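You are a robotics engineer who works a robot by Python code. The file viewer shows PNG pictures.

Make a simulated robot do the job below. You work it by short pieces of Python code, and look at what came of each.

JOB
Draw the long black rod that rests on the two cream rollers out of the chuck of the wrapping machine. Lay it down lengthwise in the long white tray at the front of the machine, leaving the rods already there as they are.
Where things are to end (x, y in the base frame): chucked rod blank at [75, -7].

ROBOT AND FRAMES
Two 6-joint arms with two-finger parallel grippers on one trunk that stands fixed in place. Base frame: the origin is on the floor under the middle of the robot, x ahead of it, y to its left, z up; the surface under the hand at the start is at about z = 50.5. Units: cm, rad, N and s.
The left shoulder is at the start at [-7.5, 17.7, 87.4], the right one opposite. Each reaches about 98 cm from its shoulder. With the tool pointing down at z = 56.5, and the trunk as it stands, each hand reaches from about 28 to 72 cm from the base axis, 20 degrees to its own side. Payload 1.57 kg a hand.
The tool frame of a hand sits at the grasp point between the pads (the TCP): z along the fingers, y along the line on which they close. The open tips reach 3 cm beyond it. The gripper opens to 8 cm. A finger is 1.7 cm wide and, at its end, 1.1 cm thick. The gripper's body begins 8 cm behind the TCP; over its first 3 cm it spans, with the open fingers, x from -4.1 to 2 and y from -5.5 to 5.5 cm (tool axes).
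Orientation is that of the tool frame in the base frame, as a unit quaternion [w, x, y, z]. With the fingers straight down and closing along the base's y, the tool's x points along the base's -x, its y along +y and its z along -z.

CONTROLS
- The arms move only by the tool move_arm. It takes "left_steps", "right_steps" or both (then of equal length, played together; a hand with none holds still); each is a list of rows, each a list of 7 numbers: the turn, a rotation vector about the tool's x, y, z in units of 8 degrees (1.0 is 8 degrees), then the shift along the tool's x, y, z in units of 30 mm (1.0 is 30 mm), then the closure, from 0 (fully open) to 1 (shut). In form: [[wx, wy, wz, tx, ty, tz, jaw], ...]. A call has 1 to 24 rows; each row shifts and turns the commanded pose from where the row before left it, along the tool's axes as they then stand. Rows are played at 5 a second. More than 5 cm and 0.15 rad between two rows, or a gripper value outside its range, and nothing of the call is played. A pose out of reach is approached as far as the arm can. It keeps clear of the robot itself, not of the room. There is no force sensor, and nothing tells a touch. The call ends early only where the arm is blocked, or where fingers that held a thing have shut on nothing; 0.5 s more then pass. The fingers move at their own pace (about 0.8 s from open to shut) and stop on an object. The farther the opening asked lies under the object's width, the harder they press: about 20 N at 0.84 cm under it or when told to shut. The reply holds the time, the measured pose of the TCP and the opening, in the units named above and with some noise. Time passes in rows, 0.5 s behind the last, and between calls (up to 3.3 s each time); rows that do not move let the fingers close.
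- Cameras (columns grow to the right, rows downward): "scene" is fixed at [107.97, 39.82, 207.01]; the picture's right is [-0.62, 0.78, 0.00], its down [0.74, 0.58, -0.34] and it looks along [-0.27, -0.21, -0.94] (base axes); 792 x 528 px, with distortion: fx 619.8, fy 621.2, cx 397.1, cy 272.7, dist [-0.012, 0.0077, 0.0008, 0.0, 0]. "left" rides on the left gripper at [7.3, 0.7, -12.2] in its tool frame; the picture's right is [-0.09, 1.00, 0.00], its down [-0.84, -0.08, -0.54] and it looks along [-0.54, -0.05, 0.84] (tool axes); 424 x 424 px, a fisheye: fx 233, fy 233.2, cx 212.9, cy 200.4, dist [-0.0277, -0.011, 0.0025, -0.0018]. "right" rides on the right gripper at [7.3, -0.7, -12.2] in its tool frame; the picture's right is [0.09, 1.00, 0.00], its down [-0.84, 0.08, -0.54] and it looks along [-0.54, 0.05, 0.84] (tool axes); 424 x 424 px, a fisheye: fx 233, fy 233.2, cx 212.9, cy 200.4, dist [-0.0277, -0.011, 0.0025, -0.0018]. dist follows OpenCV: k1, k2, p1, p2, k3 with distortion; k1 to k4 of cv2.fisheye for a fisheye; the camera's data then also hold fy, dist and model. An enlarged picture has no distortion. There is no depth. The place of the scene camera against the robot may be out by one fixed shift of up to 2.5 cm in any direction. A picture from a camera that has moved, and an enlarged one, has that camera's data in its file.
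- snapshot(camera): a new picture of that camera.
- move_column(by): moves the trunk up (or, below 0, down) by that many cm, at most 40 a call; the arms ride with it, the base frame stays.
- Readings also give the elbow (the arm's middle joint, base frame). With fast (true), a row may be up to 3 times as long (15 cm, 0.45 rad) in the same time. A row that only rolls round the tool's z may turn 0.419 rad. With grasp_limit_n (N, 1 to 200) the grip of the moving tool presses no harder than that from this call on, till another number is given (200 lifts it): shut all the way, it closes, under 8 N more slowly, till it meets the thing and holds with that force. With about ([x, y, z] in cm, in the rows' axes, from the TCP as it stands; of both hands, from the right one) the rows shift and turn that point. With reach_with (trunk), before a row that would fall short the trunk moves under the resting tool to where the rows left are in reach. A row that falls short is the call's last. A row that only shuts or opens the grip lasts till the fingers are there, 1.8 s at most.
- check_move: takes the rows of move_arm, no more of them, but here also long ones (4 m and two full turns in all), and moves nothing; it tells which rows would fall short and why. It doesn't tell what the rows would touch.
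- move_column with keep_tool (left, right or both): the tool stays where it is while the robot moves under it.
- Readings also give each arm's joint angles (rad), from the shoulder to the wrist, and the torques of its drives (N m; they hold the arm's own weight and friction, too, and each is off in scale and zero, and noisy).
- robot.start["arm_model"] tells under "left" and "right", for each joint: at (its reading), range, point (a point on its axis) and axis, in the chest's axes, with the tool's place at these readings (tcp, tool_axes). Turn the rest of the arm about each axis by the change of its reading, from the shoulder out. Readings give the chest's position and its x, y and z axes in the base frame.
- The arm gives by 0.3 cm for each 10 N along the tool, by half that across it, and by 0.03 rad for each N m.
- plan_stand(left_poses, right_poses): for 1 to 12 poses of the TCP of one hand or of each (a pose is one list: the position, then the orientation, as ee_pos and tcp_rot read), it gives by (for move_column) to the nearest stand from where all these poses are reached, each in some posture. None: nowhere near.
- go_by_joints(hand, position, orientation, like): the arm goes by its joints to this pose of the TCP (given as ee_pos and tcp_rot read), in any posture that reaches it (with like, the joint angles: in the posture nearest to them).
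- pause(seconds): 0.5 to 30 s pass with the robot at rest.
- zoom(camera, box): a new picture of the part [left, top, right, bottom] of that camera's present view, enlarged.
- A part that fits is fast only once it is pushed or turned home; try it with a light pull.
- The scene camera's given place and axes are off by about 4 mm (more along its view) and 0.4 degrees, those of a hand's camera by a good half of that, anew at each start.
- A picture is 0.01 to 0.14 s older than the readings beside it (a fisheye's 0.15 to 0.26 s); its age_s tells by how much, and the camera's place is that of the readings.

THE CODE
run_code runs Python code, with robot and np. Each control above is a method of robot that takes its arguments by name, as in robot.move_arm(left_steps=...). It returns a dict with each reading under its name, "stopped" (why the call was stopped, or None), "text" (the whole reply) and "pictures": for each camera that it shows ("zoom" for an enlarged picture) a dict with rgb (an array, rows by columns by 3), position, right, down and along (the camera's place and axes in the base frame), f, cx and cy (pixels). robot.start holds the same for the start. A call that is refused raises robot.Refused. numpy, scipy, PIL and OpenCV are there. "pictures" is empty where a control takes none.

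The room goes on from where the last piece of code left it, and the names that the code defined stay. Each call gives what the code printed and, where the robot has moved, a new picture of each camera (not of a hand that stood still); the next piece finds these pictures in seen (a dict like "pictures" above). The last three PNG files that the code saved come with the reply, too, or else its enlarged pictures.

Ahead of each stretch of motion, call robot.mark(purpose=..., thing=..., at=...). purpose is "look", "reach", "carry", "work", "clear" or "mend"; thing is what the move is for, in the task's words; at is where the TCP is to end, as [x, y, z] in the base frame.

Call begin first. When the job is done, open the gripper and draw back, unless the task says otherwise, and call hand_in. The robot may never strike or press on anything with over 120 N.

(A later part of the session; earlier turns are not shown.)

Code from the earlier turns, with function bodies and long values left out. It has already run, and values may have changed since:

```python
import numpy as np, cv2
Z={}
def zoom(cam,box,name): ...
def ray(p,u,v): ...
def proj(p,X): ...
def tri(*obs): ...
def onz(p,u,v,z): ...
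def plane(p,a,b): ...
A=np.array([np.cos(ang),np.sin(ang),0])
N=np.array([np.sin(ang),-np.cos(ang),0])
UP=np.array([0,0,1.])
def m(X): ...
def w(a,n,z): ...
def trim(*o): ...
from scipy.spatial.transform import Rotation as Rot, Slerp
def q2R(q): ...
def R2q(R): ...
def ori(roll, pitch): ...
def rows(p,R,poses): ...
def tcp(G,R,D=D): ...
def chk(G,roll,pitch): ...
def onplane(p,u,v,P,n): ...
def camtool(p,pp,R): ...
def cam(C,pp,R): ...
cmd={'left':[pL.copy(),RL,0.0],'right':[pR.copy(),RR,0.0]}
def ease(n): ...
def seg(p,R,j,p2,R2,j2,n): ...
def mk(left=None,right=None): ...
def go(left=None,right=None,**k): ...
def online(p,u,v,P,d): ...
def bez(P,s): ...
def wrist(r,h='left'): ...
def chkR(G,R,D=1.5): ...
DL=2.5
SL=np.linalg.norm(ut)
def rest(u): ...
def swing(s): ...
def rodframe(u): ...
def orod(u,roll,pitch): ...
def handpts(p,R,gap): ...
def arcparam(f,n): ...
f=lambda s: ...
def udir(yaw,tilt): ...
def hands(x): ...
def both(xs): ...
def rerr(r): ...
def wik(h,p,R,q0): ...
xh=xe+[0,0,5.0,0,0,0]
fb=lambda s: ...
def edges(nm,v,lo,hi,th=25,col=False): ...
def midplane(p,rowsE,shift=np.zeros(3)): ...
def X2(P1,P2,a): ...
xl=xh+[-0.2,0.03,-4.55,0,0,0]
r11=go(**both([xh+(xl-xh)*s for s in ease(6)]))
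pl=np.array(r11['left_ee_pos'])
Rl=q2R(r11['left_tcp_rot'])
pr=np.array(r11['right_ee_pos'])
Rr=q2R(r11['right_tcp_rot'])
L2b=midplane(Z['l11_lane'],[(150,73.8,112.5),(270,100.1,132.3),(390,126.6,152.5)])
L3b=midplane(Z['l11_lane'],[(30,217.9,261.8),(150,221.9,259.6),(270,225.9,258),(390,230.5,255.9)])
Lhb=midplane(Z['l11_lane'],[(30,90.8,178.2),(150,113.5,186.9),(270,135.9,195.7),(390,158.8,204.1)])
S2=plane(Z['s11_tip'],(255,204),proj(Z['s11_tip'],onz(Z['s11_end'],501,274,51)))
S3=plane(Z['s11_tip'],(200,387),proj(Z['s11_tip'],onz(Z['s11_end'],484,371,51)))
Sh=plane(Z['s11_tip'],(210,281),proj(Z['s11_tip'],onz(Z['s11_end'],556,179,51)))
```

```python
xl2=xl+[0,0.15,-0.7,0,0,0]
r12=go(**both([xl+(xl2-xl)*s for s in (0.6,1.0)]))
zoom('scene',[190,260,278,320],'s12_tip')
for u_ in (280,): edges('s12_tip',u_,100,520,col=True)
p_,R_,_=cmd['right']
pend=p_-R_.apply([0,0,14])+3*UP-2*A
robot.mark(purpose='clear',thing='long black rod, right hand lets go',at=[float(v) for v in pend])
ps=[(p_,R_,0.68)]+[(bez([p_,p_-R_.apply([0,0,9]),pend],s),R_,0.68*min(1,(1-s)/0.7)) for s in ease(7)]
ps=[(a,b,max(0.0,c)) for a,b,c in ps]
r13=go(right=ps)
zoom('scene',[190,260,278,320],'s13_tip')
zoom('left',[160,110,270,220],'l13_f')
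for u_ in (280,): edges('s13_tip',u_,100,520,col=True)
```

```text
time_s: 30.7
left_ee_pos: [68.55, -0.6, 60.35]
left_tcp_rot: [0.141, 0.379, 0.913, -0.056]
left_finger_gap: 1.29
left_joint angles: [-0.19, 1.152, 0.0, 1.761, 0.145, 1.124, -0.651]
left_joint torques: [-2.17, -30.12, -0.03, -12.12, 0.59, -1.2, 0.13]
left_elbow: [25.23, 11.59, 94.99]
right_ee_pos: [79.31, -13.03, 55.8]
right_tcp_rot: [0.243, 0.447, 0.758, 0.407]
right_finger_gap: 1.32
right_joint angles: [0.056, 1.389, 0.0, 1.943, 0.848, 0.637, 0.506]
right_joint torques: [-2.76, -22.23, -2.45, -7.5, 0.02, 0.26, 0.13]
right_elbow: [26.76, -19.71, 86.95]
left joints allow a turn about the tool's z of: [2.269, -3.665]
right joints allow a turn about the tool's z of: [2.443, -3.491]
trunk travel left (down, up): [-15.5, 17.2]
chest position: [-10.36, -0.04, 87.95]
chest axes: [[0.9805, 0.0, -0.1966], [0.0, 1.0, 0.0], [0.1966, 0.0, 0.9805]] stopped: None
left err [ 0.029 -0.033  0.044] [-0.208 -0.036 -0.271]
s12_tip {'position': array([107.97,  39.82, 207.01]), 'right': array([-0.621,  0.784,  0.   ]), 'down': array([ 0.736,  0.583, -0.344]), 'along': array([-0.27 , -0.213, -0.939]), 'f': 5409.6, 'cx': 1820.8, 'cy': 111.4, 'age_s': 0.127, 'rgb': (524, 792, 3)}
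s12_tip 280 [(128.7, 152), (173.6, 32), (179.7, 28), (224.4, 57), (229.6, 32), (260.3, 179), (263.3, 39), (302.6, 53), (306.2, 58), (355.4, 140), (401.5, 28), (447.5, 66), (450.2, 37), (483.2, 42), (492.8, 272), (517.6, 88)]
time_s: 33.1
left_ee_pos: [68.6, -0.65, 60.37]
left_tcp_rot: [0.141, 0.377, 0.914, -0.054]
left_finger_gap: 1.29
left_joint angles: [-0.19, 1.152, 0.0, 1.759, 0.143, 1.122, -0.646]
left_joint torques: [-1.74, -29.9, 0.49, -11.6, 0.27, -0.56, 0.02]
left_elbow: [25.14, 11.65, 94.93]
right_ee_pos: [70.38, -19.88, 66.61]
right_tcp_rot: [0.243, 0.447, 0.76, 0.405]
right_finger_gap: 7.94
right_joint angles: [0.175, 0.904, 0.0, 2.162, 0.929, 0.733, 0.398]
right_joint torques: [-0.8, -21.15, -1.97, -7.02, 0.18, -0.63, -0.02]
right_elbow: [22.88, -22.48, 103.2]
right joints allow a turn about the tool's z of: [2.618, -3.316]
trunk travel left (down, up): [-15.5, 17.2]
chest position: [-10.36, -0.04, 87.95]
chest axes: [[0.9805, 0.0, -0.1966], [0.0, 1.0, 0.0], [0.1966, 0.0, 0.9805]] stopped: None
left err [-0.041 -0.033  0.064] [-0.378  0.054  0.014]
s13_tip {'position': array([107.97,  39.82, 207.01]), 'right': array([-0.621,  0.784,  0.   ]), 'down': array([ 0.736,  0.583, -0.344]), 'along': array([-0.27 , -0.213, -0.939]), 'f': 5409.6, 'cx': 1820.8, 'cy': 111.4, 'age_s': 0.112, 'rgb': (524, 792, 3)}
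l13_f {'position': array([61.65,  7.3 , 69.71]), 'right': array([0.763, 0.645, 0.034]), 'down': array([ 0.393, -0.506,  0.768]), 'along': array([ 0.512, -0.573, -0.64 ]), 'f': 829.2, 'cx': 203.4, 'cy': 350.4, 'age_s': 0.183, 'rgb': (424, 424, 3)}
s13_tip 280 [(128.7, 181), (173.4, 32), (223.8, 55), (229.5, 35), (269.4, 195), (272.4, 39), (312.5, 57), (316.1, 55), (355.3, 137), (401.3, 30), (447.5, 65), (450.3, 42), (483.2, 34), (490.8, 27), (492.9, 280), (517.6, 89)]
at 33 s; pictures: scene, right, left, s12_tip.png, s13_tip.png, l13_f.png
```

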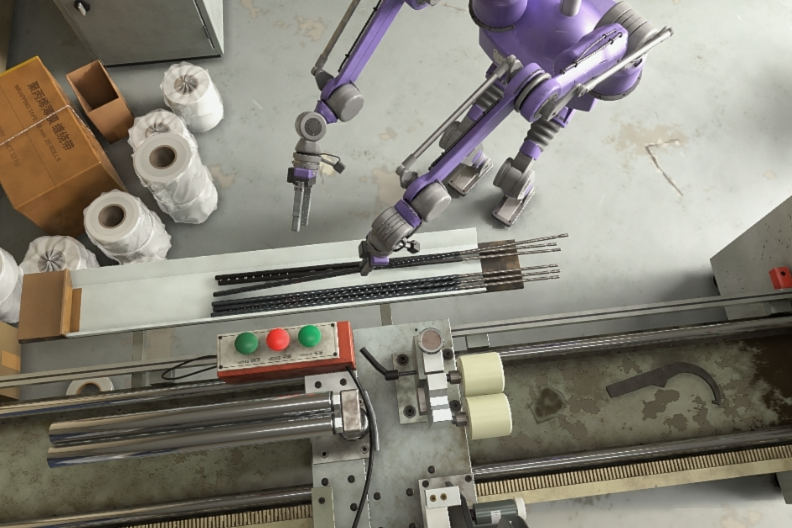

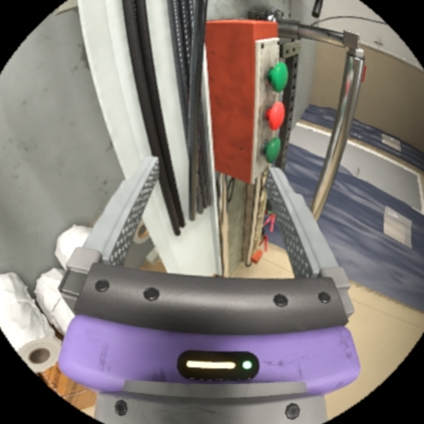

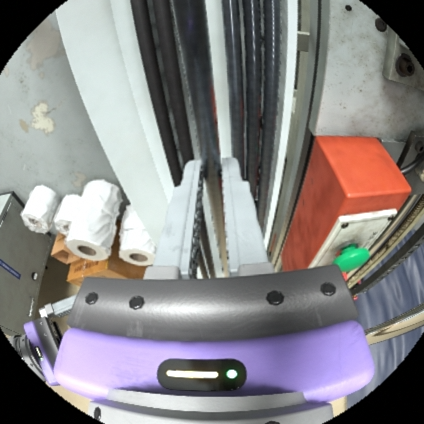

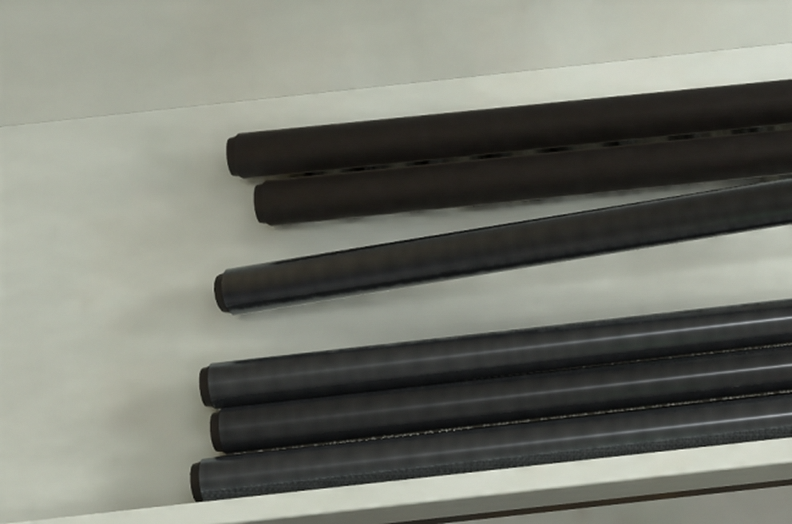

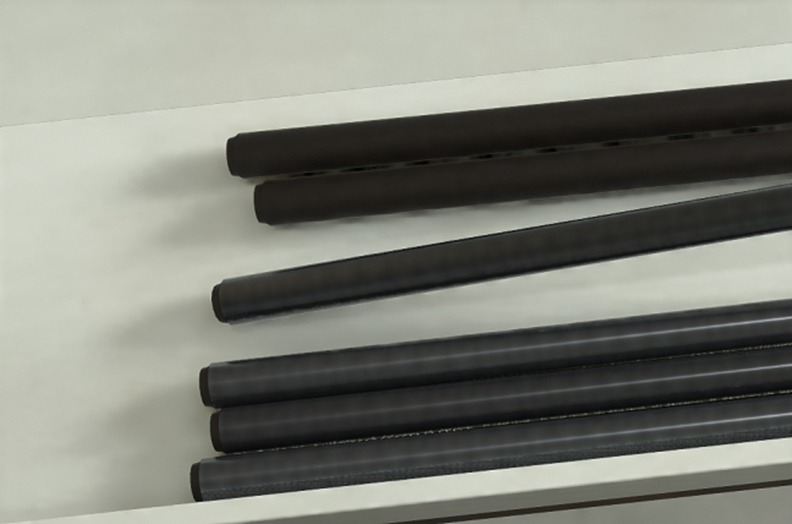

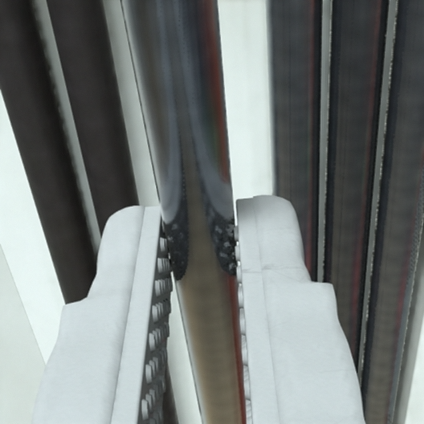

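```python
pl=np.array(r13['left_ee_pos']);Rl=q2R(r13['left_tcp_rot']);print(m(pl+Rl.apply([0,0,DL])))
pc,Rc_,_=cmd['left'];Gc=pc+Rc_.apply([0,0,DL]);piv=Gc-SL*udir(0,9.7)
def down(deg):
    Q=Rot.from_rotvec(-N*np.radians(deg))
    return piv+Q.apply(pc-piv),Q*Rc_,1.0
for d in (0,7.9,9.2,9.7):
    p,R,_=down(d);print(d,m(p+R.apply([0,0,DL])),m(R.apply([0,0,1])))
assert down(7.9)[0][2]<pc[2]
print(robot.check_move(left_steps=rows(pc,Rc_,[down(9.7)]))['text'])
robot.mark(purpose='carry',thing='long black rod, into the white tray',at=[float(v) for v in down(9.3)[0]])
r14=go(left=[down(7.9*s) for s in ease(8)])
pl=np.array(r14['left_ee_pos']);Rl=q2R(r14['left_tcp_rot']);print(m(pl+Rl.apply([0,0,DL])))
zoom('left',[160,100,270,210],'l14_f')
zoom('scene',[340,235,428,300],'s14_f')
zoom('right',[110,0,230,120],'r14')
```

```text
[-49.629  48.156  57.984]
0 [-49.59   48.173  57.92 ] [-0.299  0.003 -0.954]
7.9 [-49.026  48.173  52.315] [-0.428  0.003 -0.904]
9.2 [-49.007  48.173  51.388] [-0.448  0.003 -0.894]
9.7 [-49.005  48.173  51.031] [-0.456  0.003 -0.89 ]
every row is in reach
time_s: 35.0
left_ee_pos: [68.04, -0.06, 54.39]
left_tcp_rot: [0.202, 0.373, 0.902, -0.084]
left_finger_gap: 1.29
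left_joint angles: [-0.155, 1.187, 0.0, 1.965, 0.267, 1.033, -0.733]
left_joint torques: [-1.24, -30.28, 0.16, -10.47, 0.48, -0.86, 0.02]
left_elbow: [26.06, 12.58, 93.81]
right_ee_pos: [70.34, -19.92, 66.57]
right_tcp_rot: [0.243, 0.448, 0.759, 0.405]
right_finger_gap: 7.94
right_joint angles: [0.175, 0.904, 0.0, 2.164, 0.929, 0.735, 0.398]
right_joint torques: [0.02, -20.41, -2.05, -7.53, 0.19, -0.58, -0.01]
right_elbow: [22.36, -22.46, 103.05]
left joints allow a turn about the tool's z of: [2.269, -3.665]
trunk travel left (down, up): [-15.5, 17.2]
chest position: [-10.36, -0.03, 87.95]
chest axes: [[0.9805, 0.0, -0.1966], [0.0, 1.0, -0.0001], [0.1966, 0.0001, 0.9805]] stopped: None
left err [-0.113 -0.013 -0.185] [ 0.061  0.046 -0.172]
[-49.137  48.154  52.129]
l14_f {'position': array([60.36,  8.68, 62.26]), 'right': array([0.762, 0.647, 0.036]), 'down': array([ 0.321, -0.425,  0.846]), 'along': array([ 0.563, -0.633, -0.531]), 'f': 817.2, 'cx': 203.3, 'cy': 388.2, 'age_s': 0.185, 'rgb': (424, 424, 3)}
s14_f {'position': array([107.97,  39.82, 207.01]), 'right': array([-0.621,  0.784,  0.   ]), 'down': array([ 0.736,  0.583, -0.344]), 'along': array([-0.27 , -0.213, -0.939]), 'f': 5003.2, 'cx': 501.8, 'cy': 303.8, 'age_s': 0.113, 'rgb': (524, 792, 3)}
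r14 {'position': array([ 57.66, -18.66,  72.86]), 'right': array([0.438, 0.351, 0.827]), 'down': array([ 0.046, -0.928,  0.37 ]), 'along': array([ 0.898, -0.124, -0.423]), 'f': 408.2, 'cx': 337.3, 'cy': 571.3, 'age_s': 0.202, 'rgb': (424, 424, 3)}
at 35 s; pictures: scene, left, l14_f.png, s14_f.png, r14.png
```

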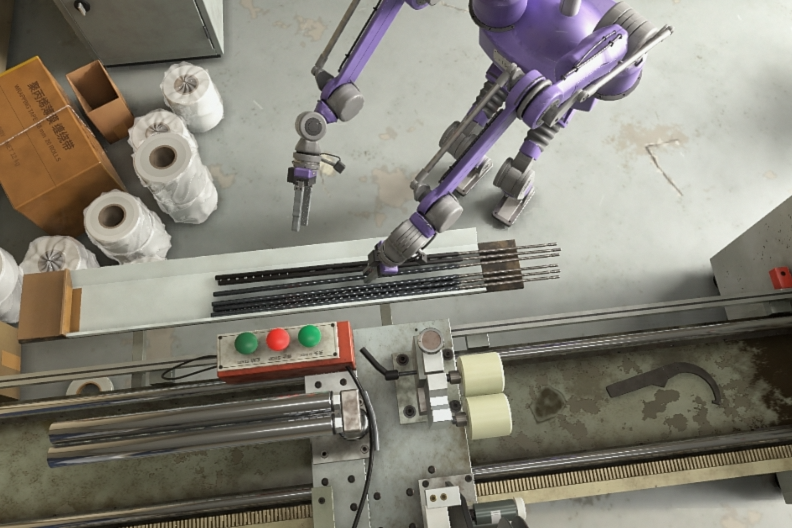

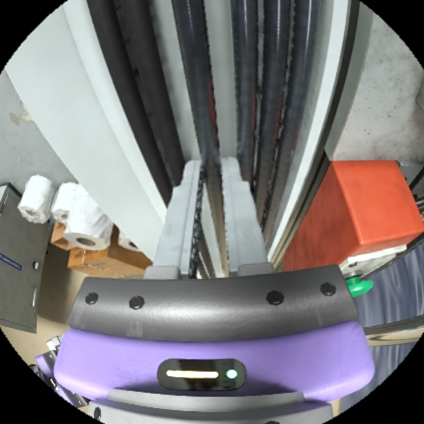

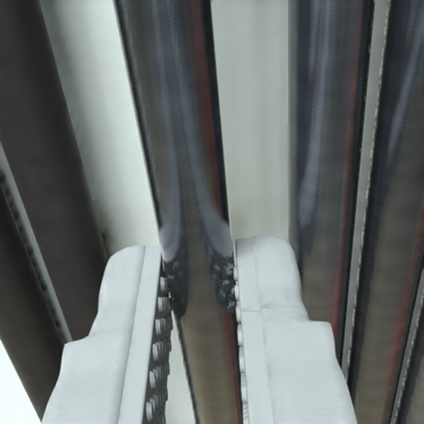

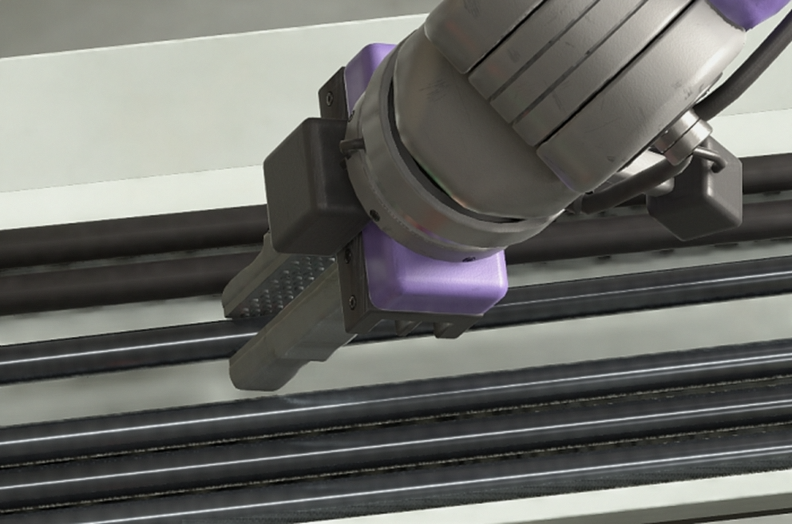

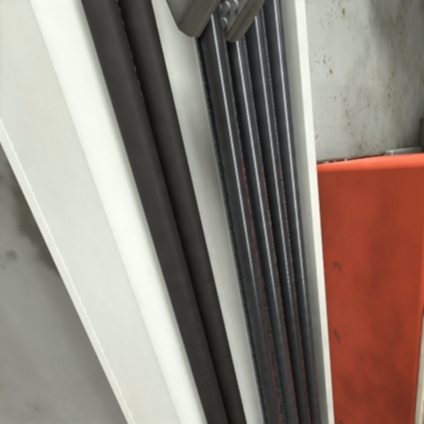

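```python
for v in (10,100,190): edges('l14_f',v,0,423,th=14)
for v in (80,200,320,410): edges('r14',v,80,330,th=25)
zoom('scene',[500,205,588,290],'s14_end')
zoom('scene',[190,260,278,320],'s14_tip')
zoom('right',[140,0,210,70],'r14b')
```

```text
l14_f 10 [(41.3, 62), (54.6, 15), (61.4, 15), (114.5, 141), (116.4, 130), (122.4, 35), (126.6, 23), (151.8, 21), (157.6, 16), (166.8, 16), (173.3, 14), (200.5, 21), (202.4, 17), (210.7, 196), (287.4, 85), (290.4, 23), (296.5, 26), (310.4, 32), (313.4, 26), (318.3, 24), (320.5, 16), (325.5, 17), (328.9, 24), (361.7, 32), (369.3, 21), (373.7, 144), (385.8, 16), (388.5, 88), (410.4, 22), (416.3, 15), (418.6, 19)]
l14_f 100 [(65.2, 86), (81.5, 14), (131.9, 126), (133.4, 145), (136.9, 24), (138.6, 39), (161.1, 18), (168.4, 16), (187.4, 16), (210.6, 17), (218.4, 213), (287.7, 82), (296.5, 27), (312.8, 23), (318.6, 17), (323.4, 24), (354.5, 17), (361.2, 33), (365.2, 144), (378.4, 95), (399.4, 23), (406.5, 20)]
l14_f 190 [(1.7, 41), (3.3, 28), (10.4, 54), (17.8, 108), (85.6, 19), (88.6, 37), (99.6, 15), (150.6, 156), (155.4, 53), (159.1, 25), (179.4, 26), (194.5, 18), (219.6, 20), (226.1, 189), (287.9, 56), (290.3, 38), (295.4, 19), (299.5, 18), (316.2, 23), (318.6, 17), (341.6, 14), (344.6, 17), (347.4, 18), (353.3, 19), (357.2, 175), (359.6, 15), (365.8, 40), (368.3, 133), (387.6, 19)]
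r14 80 [(97.5, 34), (104.5, 130), (138.8, 50), (168.8, 214), (201.7, 110), (204.3, 66), (207.7, 51), (220.5, 194), (222.7, 174), (228.8, 43), (231.3, 100), (236.4, 32), (241.1, 182), (243.8, 177), (248.6, 37), (250.7, 100), (262.4, 157), (264.3, 164), (268.9, 49), (270.7, 95), (281.3, 171), (283.6, 170), (288.3, 68), (300.7, 102), (309.7, 74)]
r14 200 [(100.8, 25), (134.5, 37), (140.3, 143), (169.3, 42), (196.1, 176), (223.6, 73), (228.5, 46), (239.3, 176), (241.8, 169), (249.3, 70), (259.3, 168), (261.5, 173), (267.5, 90), (276.8, 151), (279.2, 155), (282.9, 56), (284.7, 97), (287.8, 25), (293.3, 171), (295.8, 173), (299.5, 82), (310.4, 119), (318.4, 243)]
r14 320 [(80.6, 159), (89.7, 25), (143.5, 31), (170.5, 43), (176.2, 131), (200.8, 43), (223.2, 201), (244.8, 101), (249.5, 48), (258.2, 25), (260.9, 25), (269.4, 39), (277.5, 47), (279.3, 45), (283.8, 50), (291.6, 36), (293.5, 33), (298.5, 49), (305.5, 50), (307.6, 38), (311.2, 58), (320.1, 141), (326.8, 218)]
r14 410 [(121.5, 137), (175.6, 28), (197.6, 43), (202.8, 137), (224.4, 43), (243.4, 224), (261.5, 101), (265.1, 27), (279.5, 34), (296.6, 66), (309.1, 44), (319.5, 48), (327.3, 142)]
s14_end {'position': array([107.97,  39.82, 207.01]), 'right': array([-0.621,  0.784,  0.   ]), 'down': array([ 0.736,  0.583, -0.344]), 'along': array([-0.27 , -0.213, -0.939]), 'f': 3824.2, 'cx': -511.5, 'cy': 417.4, 'age_s': 0.113, 'rgb': (524, 792, 3)}
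s14_tip {'position': array([107.97,  39.82, 207.01]), 'right': array([-0.621,  0.784,  0.   ]), 'down': array([ 0.736,  0.583, -0.344]), 'along': array([-0.27 , -0.213, -0.939]), 'f': 5409.6, 'cx': 1820.8, 'cy': 111.4, 'age_s': 0.113, 'rgb': (524, 792, 3)}
r14b {'position': array([ 57.66, -18.66,  72.86]), 'right': array([0.438, 0.351, 0.827]), 'down': array([ 0.046, -0.928,  0.37 ]), 'along': array([ 0.898, -0.124, -0.423]), 'f': 634.1, 'cx': 366.4, 'cy': 825.5, 'age_s': 0.202, 'rgb': (424, 424, 3)}
at 35 s; pictures: s14_end.png, s14_tip.png, r14b.png
```

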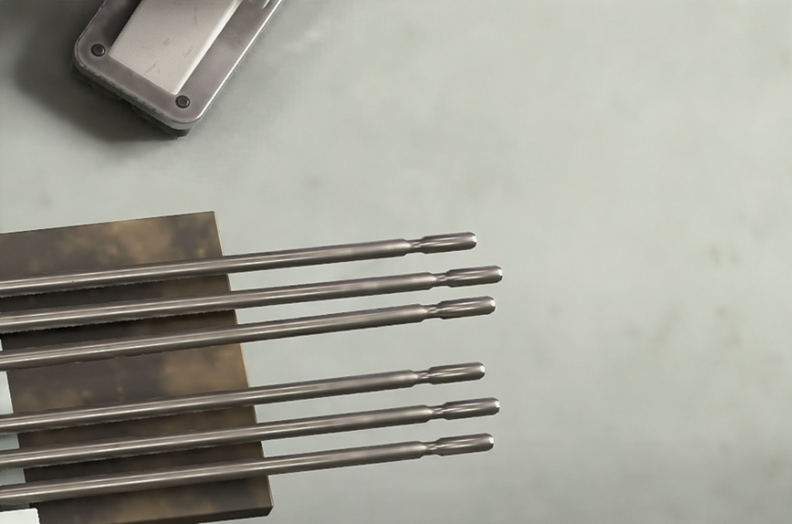

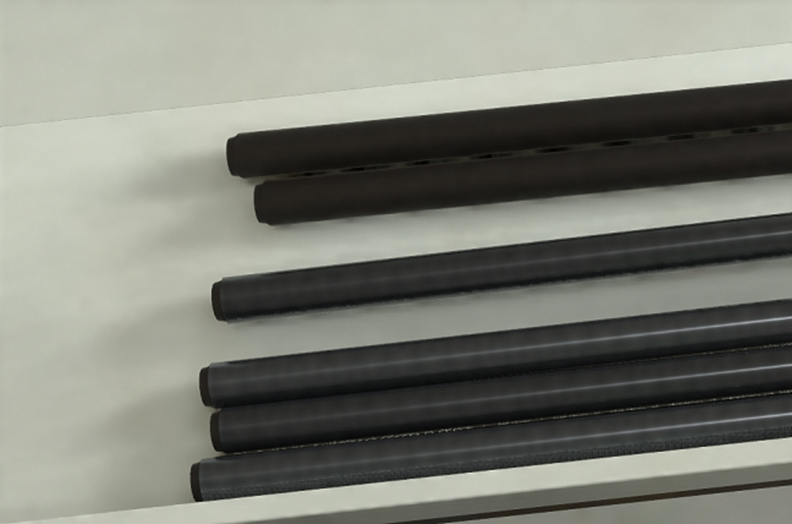

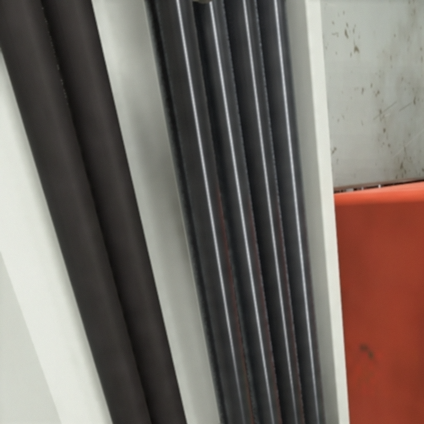

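```python
def edgeplane(p,pts,side,rad):
    Ds=np.array([ray(p,u_,v)[1] for v,u_ in pts]);n=np.linalg.svd(Ds)[2][-1];n*=np.sign(n@p['right']);return n,n@p['position']-side*rad
Lh=midplane(Z['l14_f'],[(10,114.8,210.7),(100,132.5,218.4),(190,150.4,226.1)])
L3=midplane(Z['l14_f'],[(10,287.4,373.7),(100,287.7,365.2),(190,287.9,357.2)])
L2=edgeplane(Z['l14_f'],[(10,41.3),(100,65.2),(190,88.8)],1,0.645)
R2_=edgeplane(Z['r14'],[(80,168.8),(200,196.1),(320,223.2),(410,243.4)],1,0.66)
Rh=midplane(Z['r14'],[(80,201.9,231.3),(200,223.4,250.2),(320,244.8,269.4)])
R3_=edgeplane(Z['r14'],[(80,250.7),(200,267.5),(320,283.8),(410,296.6)],1,0.66)
for a in (-49,-60):
    a2,ah,a3=X2(L2,R2_,a),X2(Lh,Rh,a),X2(L3,R3_,a);print(a2,ah,a3,'dn',ah[1]-(a2[1]+a3[1])/2,'dz',ah[2]-(a2[2]+a3[2])/2)
Sh=plane(Z['s14_tip'],(212,301),proj(Z['s14_tip'],onz(Z['s14_end'],495,305,51)))
for a in (-49,):
    a2,ah,a3=X2(S2,R2_,a),X2(Sh,Rh,a),X2(S3,R3_,a);print('scene+right',a2,ah,a3,'dn',ah[1]-(a2[1]+a3[1])/2,'dz',ah[2]-(a2[2]+a3[2])/2)
```

```text
[-49.     45.728  51.426] [-49.     48.278  52.656] [-49.     50.557  51.718] dn 0.13563807673458683 dz 1.084114302230546
[-60.     45.671  51.396] [-60.     48.356  52.419] [-60.     50.693  51.64 ] dn 0.17361272496437863 dz 0.901234030344952
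scene+right [-49.     45.846  51.291] [-49.     48.537  52.401] [-49.     50.976  51.347] dn 0.12597351740303964 dz 1.081694285351439
at 35 s; pictures: none, as the robot has not moved
```

```python
ps=[]
for s in (0.35,0.75,1.0):
    p,R,_=down(7.9+1.27*s);ps.append((p-0.13*N*min(1,s*2),R,1.0))
r15=go(left=ps)
pl=np.array(r15['left_ee_pos']);Rl=q2R(r15['left_tcp_rot']);print(m(pl+Rl.apply([0,0,DL])))
zoom('left',[160,100,270,210],'l15_f')
zoom('scene',[340,235,428,300],'s15_f')
zoom('right',[110,0,230,120],'r15')
for v in (10,100,190): edges('l15_f',v,0,423,th=30)
for v in (80,200,320,410): edges('r15',v,80,330,th=25)
```

```text
time_s: 35.9
left_ee_pos: [67.85, -0.14, 53.64]
left_tcp_rot: [0.212, 0.371, 0.9, -0.087]
left_finger_gap: 1.28
left_joint angles: [-0.154, 1.189, 0.0, 2.0, 0.281, 1.016, -0.742]
left_joint torques: [-2.87, -28.27, 0.46, -9.31, 0.59, -0.39, 0.06]
left_elbow: [25.99, 12.84, 93.63]
right_ee_pos: [70.34, -19.92, 66.57]
right_tcp_rot: [0.243, 0.448, 0.759, 0.405]
right_finger_gap: 7.94
right_joint angles: [0.175, 0.904, 0.0, 2.164, 0.929, 0.735, 0.398]
right_joint torques: [-0.44, -20.09, -2.13, -7.16, 0.18, -0.54, -0.07]
right_elbow: [22.36, -22.46, 103.05]
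left joints allow a turn about the tool's z of: [2.269, -3.665]
trunk travel left (down, up): [-15.5, 17.2]
chest position: [-10.37, -0.04, 87.95]
chest axes: [[0.9805, 0.0, -0.1965], [0.0, 1.0, 0.0], [0.1965, 0.0, 0.9805]] stopped: None
left err [-0.104 -0.074 -0.005] [-0.035  0.089 -0.024]
[-49.108  47.97   51.403]
l15_f {'position': array([59.9 ,  8.71, 61.2 ]), 'right': array([0.761, 0.648, 0.039]), 'down': array([ 0.307, -0.413,  0.857]), 'along': array([ 0.571, -0.64 , -0.514]), 'f': 817.2, 'cx': 203.3, 'cy': 388.2, 'age_s': 0.185, 'rgb': (424, 424, 3)}
s15_f {'position': array([107.97,  39.82, 207.01]), 'right': array([-0.621,  0.784,  0.   ]), 'down': array([ 0.736,  0.583, -0.344]), 'along': array([-0.27 , -0.213, -0.939]), 'f': 5003.2, 'cx': 501.8, 'cy': 303.8, 'age_s': 0.114, 'rgb': (524, 792, 3)}
r15 {'position': array([ 57.65, -18.67,  72.86]), 'right': array([0.438, 0.351, 0.827]), 'down': array([ 0.046, -0.928,  0.37 ]), 'along': array([ 0.898, -0.124, -0.423]), 'f': 408.2, 'cx': 337.3, 'cy': 571.3, 'age_s': 0.202, 'rgb': (424, 424, 3)}
l15_f 10 [(36.1, 59), (116.6, 136), (125.6, 37), (205.5, 64), (212.7, 43), (307.6, 121), (311.6, 39), (403.1, 153), (418.5, 76)]
l15_f 100 [(60.8, 78), (134.4, 147), (141.6, 30), (213.6, 72), (220.6, 47), (305.4, 125), (309.5, 52), (319.7, 33), (391.0, 119), (404.5, 114)]
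l15_f 190 [(6.9, 69), (85.6, 64), (151.4, 172), (158.6, 36), (222.5, 67), (227.6, 39), (303.0, 100), (306.5, 57), (317.5, 30), (378.8, 131), (390.6, 121)]
r15 80 [(97.5, 36), (99.4, 30), (104.4, 132), (137.8, 40), (168.9, 99), (175.6, 31), (182.4, 37), (184.8, 36), (188.8, 32), (202.9, 164), (203.3, 164), (205.4, 177), (211.7, 28), (213.4, 37), (219.5, 26), (224.3, 32), (228.5, 32), (241.3, 175), (243.6, 174), (248.7, 32), (250.6, 98), (262.4, 152), (264.2, 161), (268.8, 45), (270.8, 95), (276.5, 25), (281.3, 165), (283.5, 170), (288.2, 66), (300.7, 101), (309.7, 76)]
r15 200 [(100.8, 30), (133.5, 36), (135.4, 37), (140.3, 133), (169.2, 43), (195.9, 161), (209.7, 77), (213.2, 36), (225.8, 175), (228.2, 167), (234.7, 83), (244.2, 42), (248.6, 35), (259.4, 161), (261.4, 175), (267.5, 93), (276.8, 157), (279.1, 155), (282.8, 48), (284.7, 92), (293.1, 167), (295.9, 171), (299.5, 78), (310.3, 114), (318.3, 235)]
r15 320 [(80.5, 157), (89.5, 26), (143.6, 32), (170.5, 41), (175.8, 127), (200.7, 43), (223.1, 182), (229.3, 27), (235.3, 80), (237.5, 43), (248.6, 44), (250.6, 46), (256.2, 137), (264.4, 66), (267.7, 33), (277.5, 42), (279.2, 42), (284.1, 54), (291.5, 35), (293.5, 30), (298.4, 55), (305.4, 47), (307.6, 40), (311.2, 42), (319.8, 130), (326.7, 203)]
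r15 410 [(121.4, 140), (175.5, 28), (198.4, 49), (202.8, 141), (224.4, 45), (243.3, 206), (248.5, 29), (254.4, 87), (256.3, 60), (272.5, 129), (279.6, 73), (282.5, 43), (296.5, 68), (308.7, 45), (312.5, 25), (319.5, 37), (327.2, 138)]
at 36 s; pictures: scene, left, l15_f.png, s15_f.png, r15.png
```

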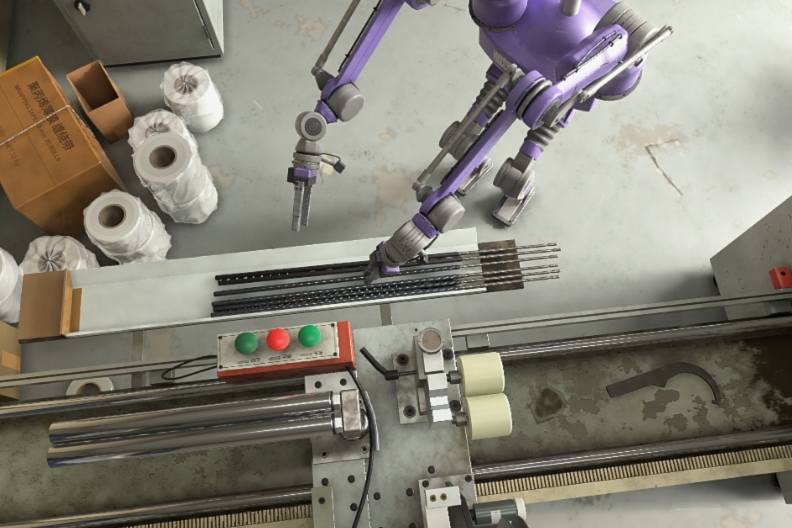

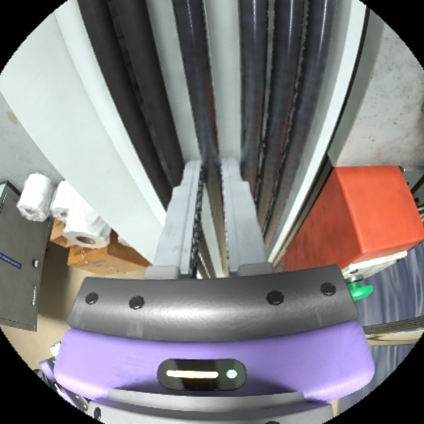

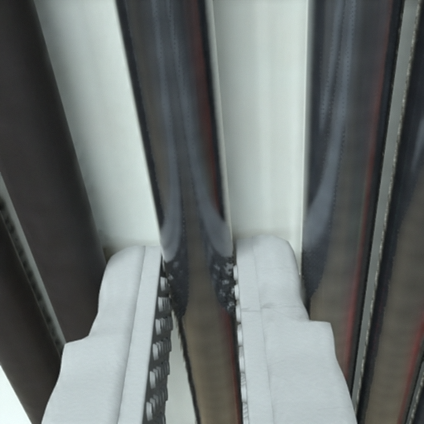

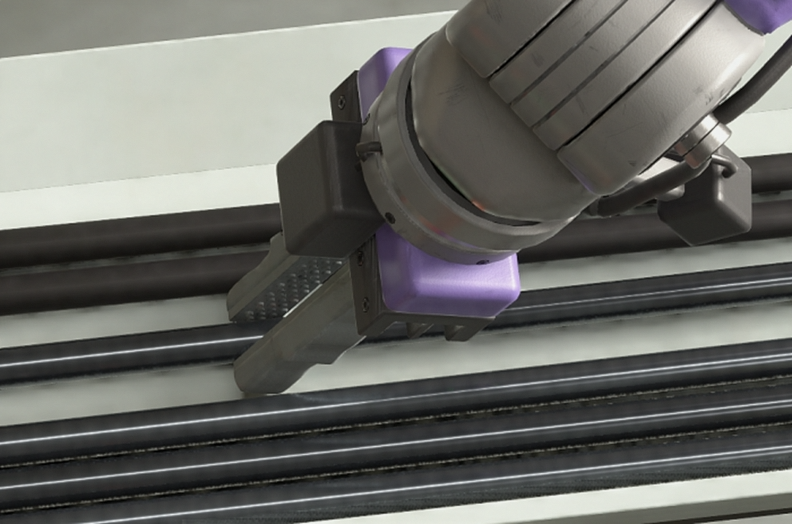

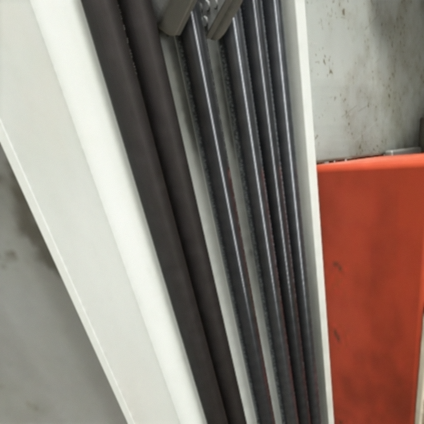

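```python
p_,R_,_=cmd['left'];JO=1-1.65/8
pend=p_+14*UP+7*A-6*N
robot.mark(purpose='clear',thing='long black rod in the white tray',at=[float(v) for v in pend])
r16=go(left=[(p_,R_,JO),(p_,R_,JO)])
zoom('left',[160,100,270,210],'l16_f')
zoom('scene',[340,235,428,300],'s16_f')
zoom('right',[110,0,230,120],'r16')
```

```text
time_s: 36.7
left_ee_pos: [67.79, -0.11, 53.64]
left_tcp_rot: [0.212, 0.371, 0.9, -0.087]
left_finger_gap: 1.69
left_joint angles: [-0.155, 1.19, 0.0, 2.002, 0.281, 1.016, -0.74]
left_joint torques: [-1.61, -27.06, 0.3, -8.69, 0.16, -0.24, -0.05]
left_elbow: [25.83, 12.92, 93.61]
right_ee_pos: [70.29, -19.95, 66.34]
right_tcp_rot: [0.243, 0.448, 0.759, 0.405]
right_finger_gap: 7.94
right_joint angles: [0.175, 0.904, 0.0, 2.164, 0.929, 0.733, 0.398]
right_joint torques: [-0.2, -20.56, -2.64, -7.67, 0.19, -0.54, -0.05]
right_elbow: [22.36, -22.46, 103.05]
left joints allow a turn about the tool's z of: [2.269, -3.665]
trunk travel left (down, up): [-15.5, 17.2]
chest position: [-10.4, -0.04, 87.95]
chest axes: [[0.9806, 0.0, -0.1961], [0.0, 1.0, 0.0], [0.1961, 0.0, 0.9806]] stopped: None
left err [-0.04  -0.095 -0.005] [-0.035  0.089 -0.024]
l16_f {'position': array([59.87,  8.64, 61.11]), 'right': array([0.76 , 0.648, 0.041]), 'down': array([ 0.306, -0.413,  0.858]), 'along': array([ 0.573, -0.64 , -0.512]), 'f': 817.2, 'cx': 203.3, 'cy': 388.2, 'age_s': 0.186, 'rgb': (424, 424, 3)}
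s16_f {'position': array([107.97,  39.82, 207.01]), 'right': array([-0.621,  0.784,  0.   ]), 'down': array([ 0.736,  0.583, -0.344]), 'along': array([-0.27 , -0.213, -0.939]), 'f': 5003.2, 'cx': 501.8, 'cy': 303.8, 'age_s': 0.114, 'rgb': (524, 792, 3)}
r16 {'position': array([ 57.71, -18.55,  72.7 ]), 'right': array([0.438, 0.352, 0.828]), 'down': array([ 0.046, -0.928,  0.37 ]), 'along': array([ 0.898, -0.124, -0.422]), 'f': 408.2, 'cx': 337.3, 'cy': 571.3, 'age_s': 0.203, 'rgb': (424, 424, 3)}
at 37 s; pictures: scene, left, l16_f.png, s16_f.png, r16.png
```

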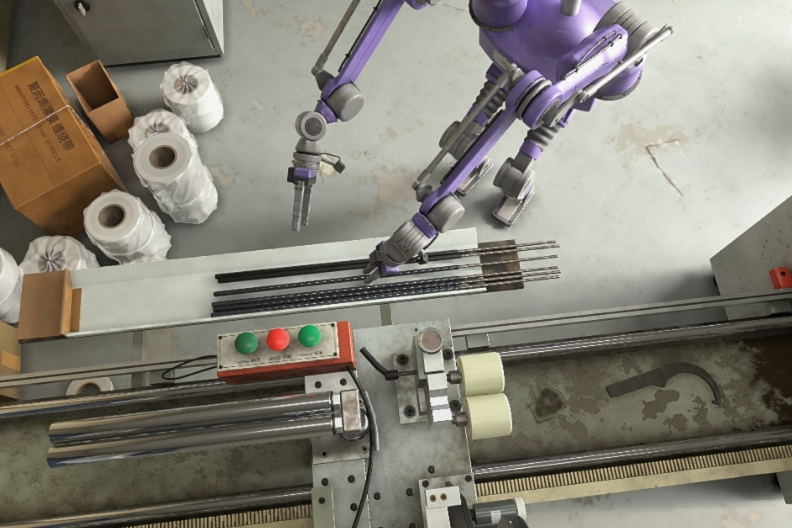

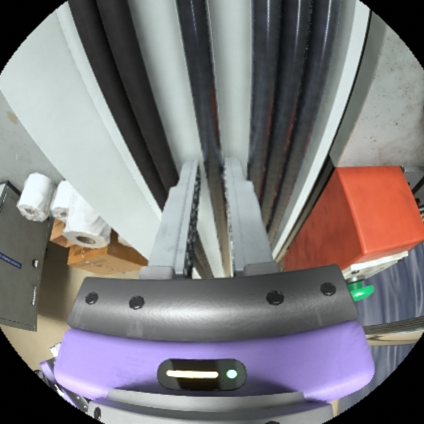

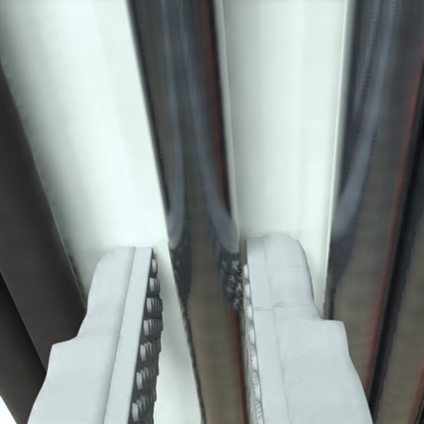

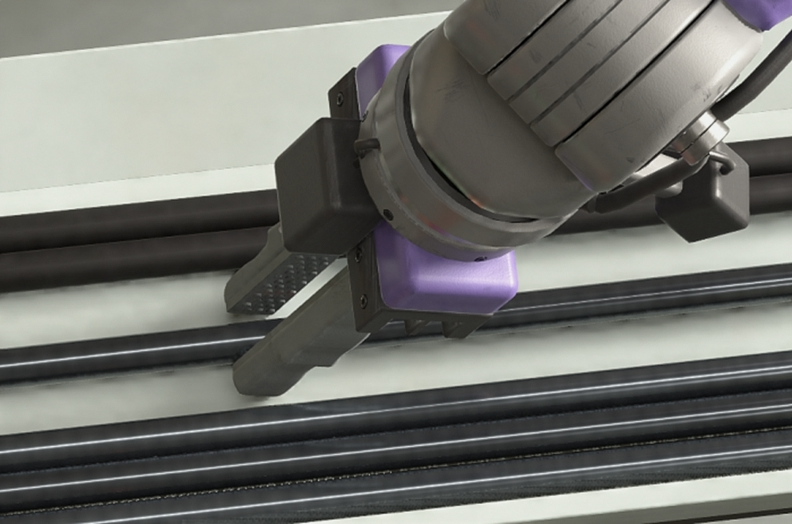

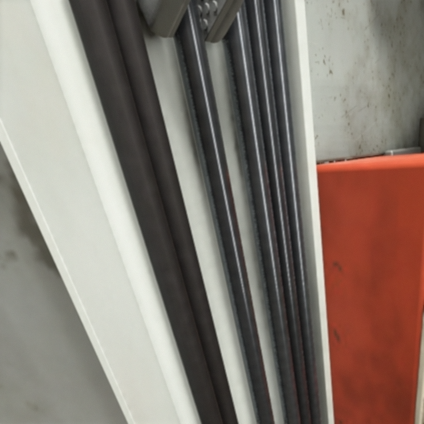

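```python
ps=[(p_+0.6*UP,R_,JO),(p_+1.8*UP,R_,JO),(p_+3.8*UP,R_,JO)]
q0=p_+3.8*UP
for s in (0.2,0.42,0.64,0.83,0.95,1.0):
    ps.append((bez([q0,q0+6*UP,pend],s),R_,JO*(1-s)))
r17=go(left=ps)
zoom('scene',[190,260,278,320],'s17_tip')
zoom('scene',[500,205,588,290],'s17_end')
zoom('scene',[190,180,580,440],'s17')
```

```text
time_s: 39.7
left_ee_pos: [58.7, 0.66, 67.66]
left_tcp_rot: [0.213, 0.37, 0.9, -0.086]
left_finger_gap: 8.02
left_joint angles: [-0.173, 0.668, 0.0, 2.077, 0.269, 1.005, -0.719]
left_joint torques: [-1.27, -23.32, 0.11, -8.13, 0.12, -0.27, 0.0]
left_elbow: [18.58, 13.95, 109.84]
right_ee_pos: [70.3, -19.95, 66.33]
right_tcp_rot: [0.243, 0.448, 0.759, 0.405]
right_finger_gap: 7.94
right_joint angles: [0.175, 0.904, 0.0, 2.164, 0.929, 0.733, 0.398]
right_joint torques: [-0.09, -19.84, -2.27, -6.69, 0.31, -0.54, -0.03]
right_elbow: [22.36, -22.46, 103.05]
left joints allow a turn about the tool's z of: [2.269, -3.665]
trunk travel left (down, up): [-15.5, 17.2]
chest position: [-10.39, -0.04, 87.95]
chest axes: [[0.9806, 0.0, -0.1962], [0.0, 1.0, 0.0], [0.1962, 0.0, 0.9806]] stopped: None
left err [-0.079  0.009  0.015] [-0.157  0.019  0.114]
s17_tip {'position': array([107.97,  39.82, 207.01]), 'right': array([-0.621,  0.784,  0.   ]), 'down': array([ 0.736,  0.583, -0.344]), 'along': array([-0.27 , -0.213, -0.939]), 'f': 5409.6, 'cx': 1820.8, 'cy': 111.4, 'age_s': 0.133, 'rgb': (524, 792, 3)}
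s17_end {'position': array([107.97,  39.82, 207.01]), 'right': array([-0.621,  0.784,  0.   ]), 'down': array([ 0.736,  0.583, -0.344]), 'along': array([-0.27 , -0.213, -0.939]), 'f': 3824.2, 'cx': -511.5, 'cy': 417.4, 'age_s': 0.133, 'rgb': (524, 792, 3)}
s17 {'position': array([107.97,  39.82, 207.01]), 'right': array([-0.621,  0.784,  0.   ]), 'down': array([ 0.736,  0.583, -0.344]), 'along': array([-0.27 , -0.213, -0.939]), 'f': 1249.6, 'cx': 420.4, 'cy': 186.8, 'age_s': 0.133, 'rgb': (524, 792, 3)}
at 40 s; pictures: scene, left, s17_tip.png, s17_end.png, s17.png
```

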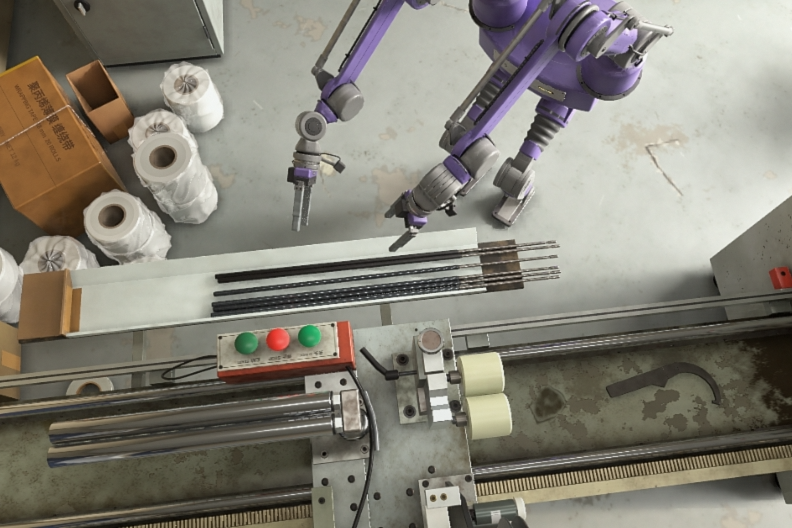

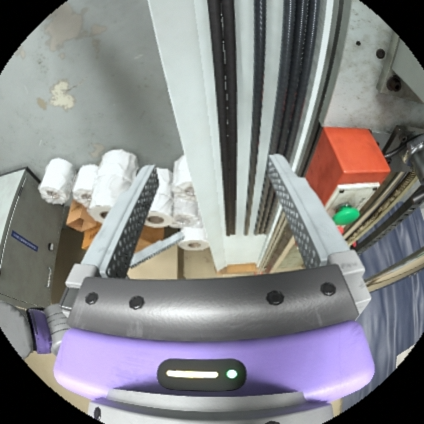

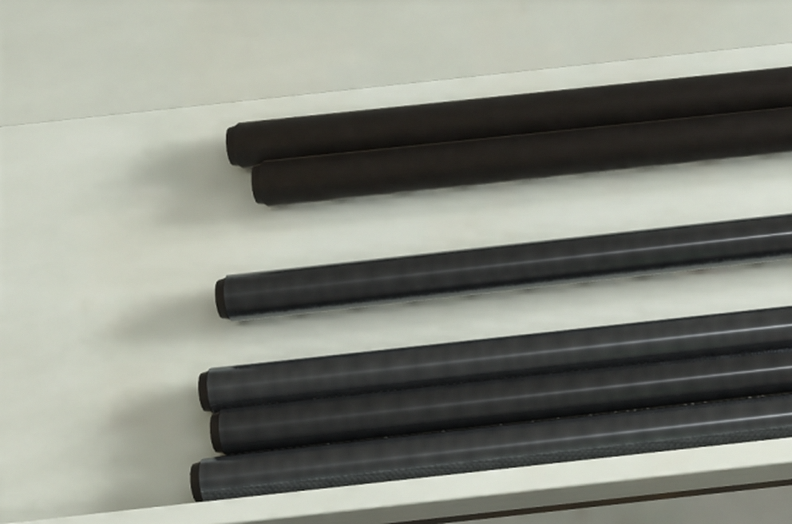

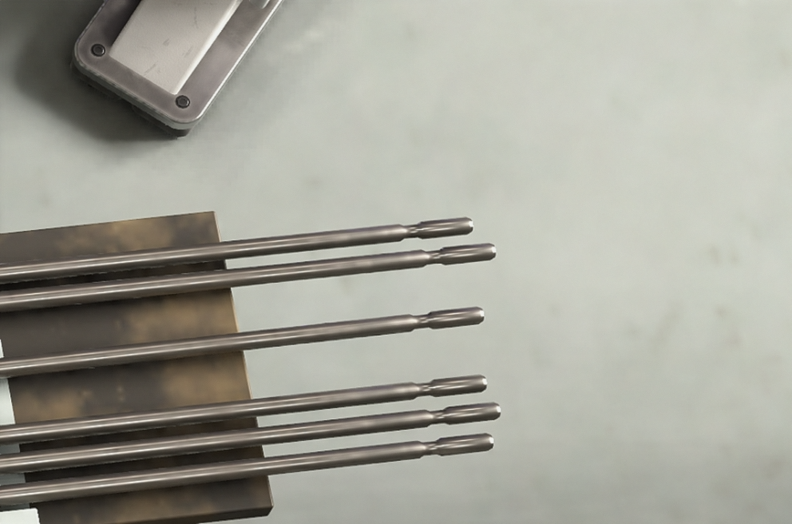

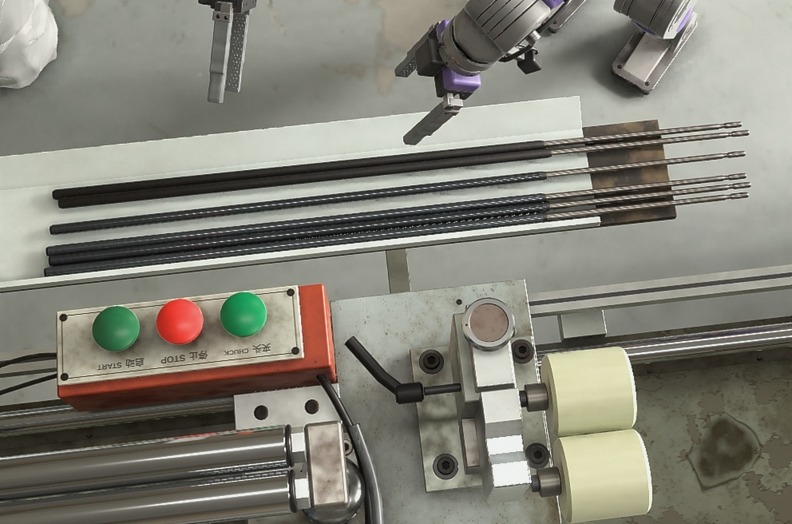

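```python
t=onz(Z['s17_tip'],216,299,51);e=onz(Z['s17_end'],484,316,51);d=(e-t)/np.linalg.norm(e-t)
print('ends',t,e,'blank middle',t+33*d,'heading',np.degrees(np.arctan2(d[1],d[0])))
for a,b in zip([(477,241),(501,274),(484,371),(499,406),(493,442)],[(473,226),(495,251),(486,384),(500,411),(493,442)]):
    print(np.linalg.norm(onz(Z['s17_end'],*a,51)-onz(Z['s17_end'],*b,51)).round(2))
```

```text
ends [ 98.142 -30.048  51.   ] [32.35  35.648 51.   ] blank middle [74.79  -6.731 51.   ] heading 135.04196011939646
0.73
1.11
0.61
0.23
0.0
at 40 s; pictures: none, as the robot has not moved
```

Request:
hand_in()

```text
Handed in.
```

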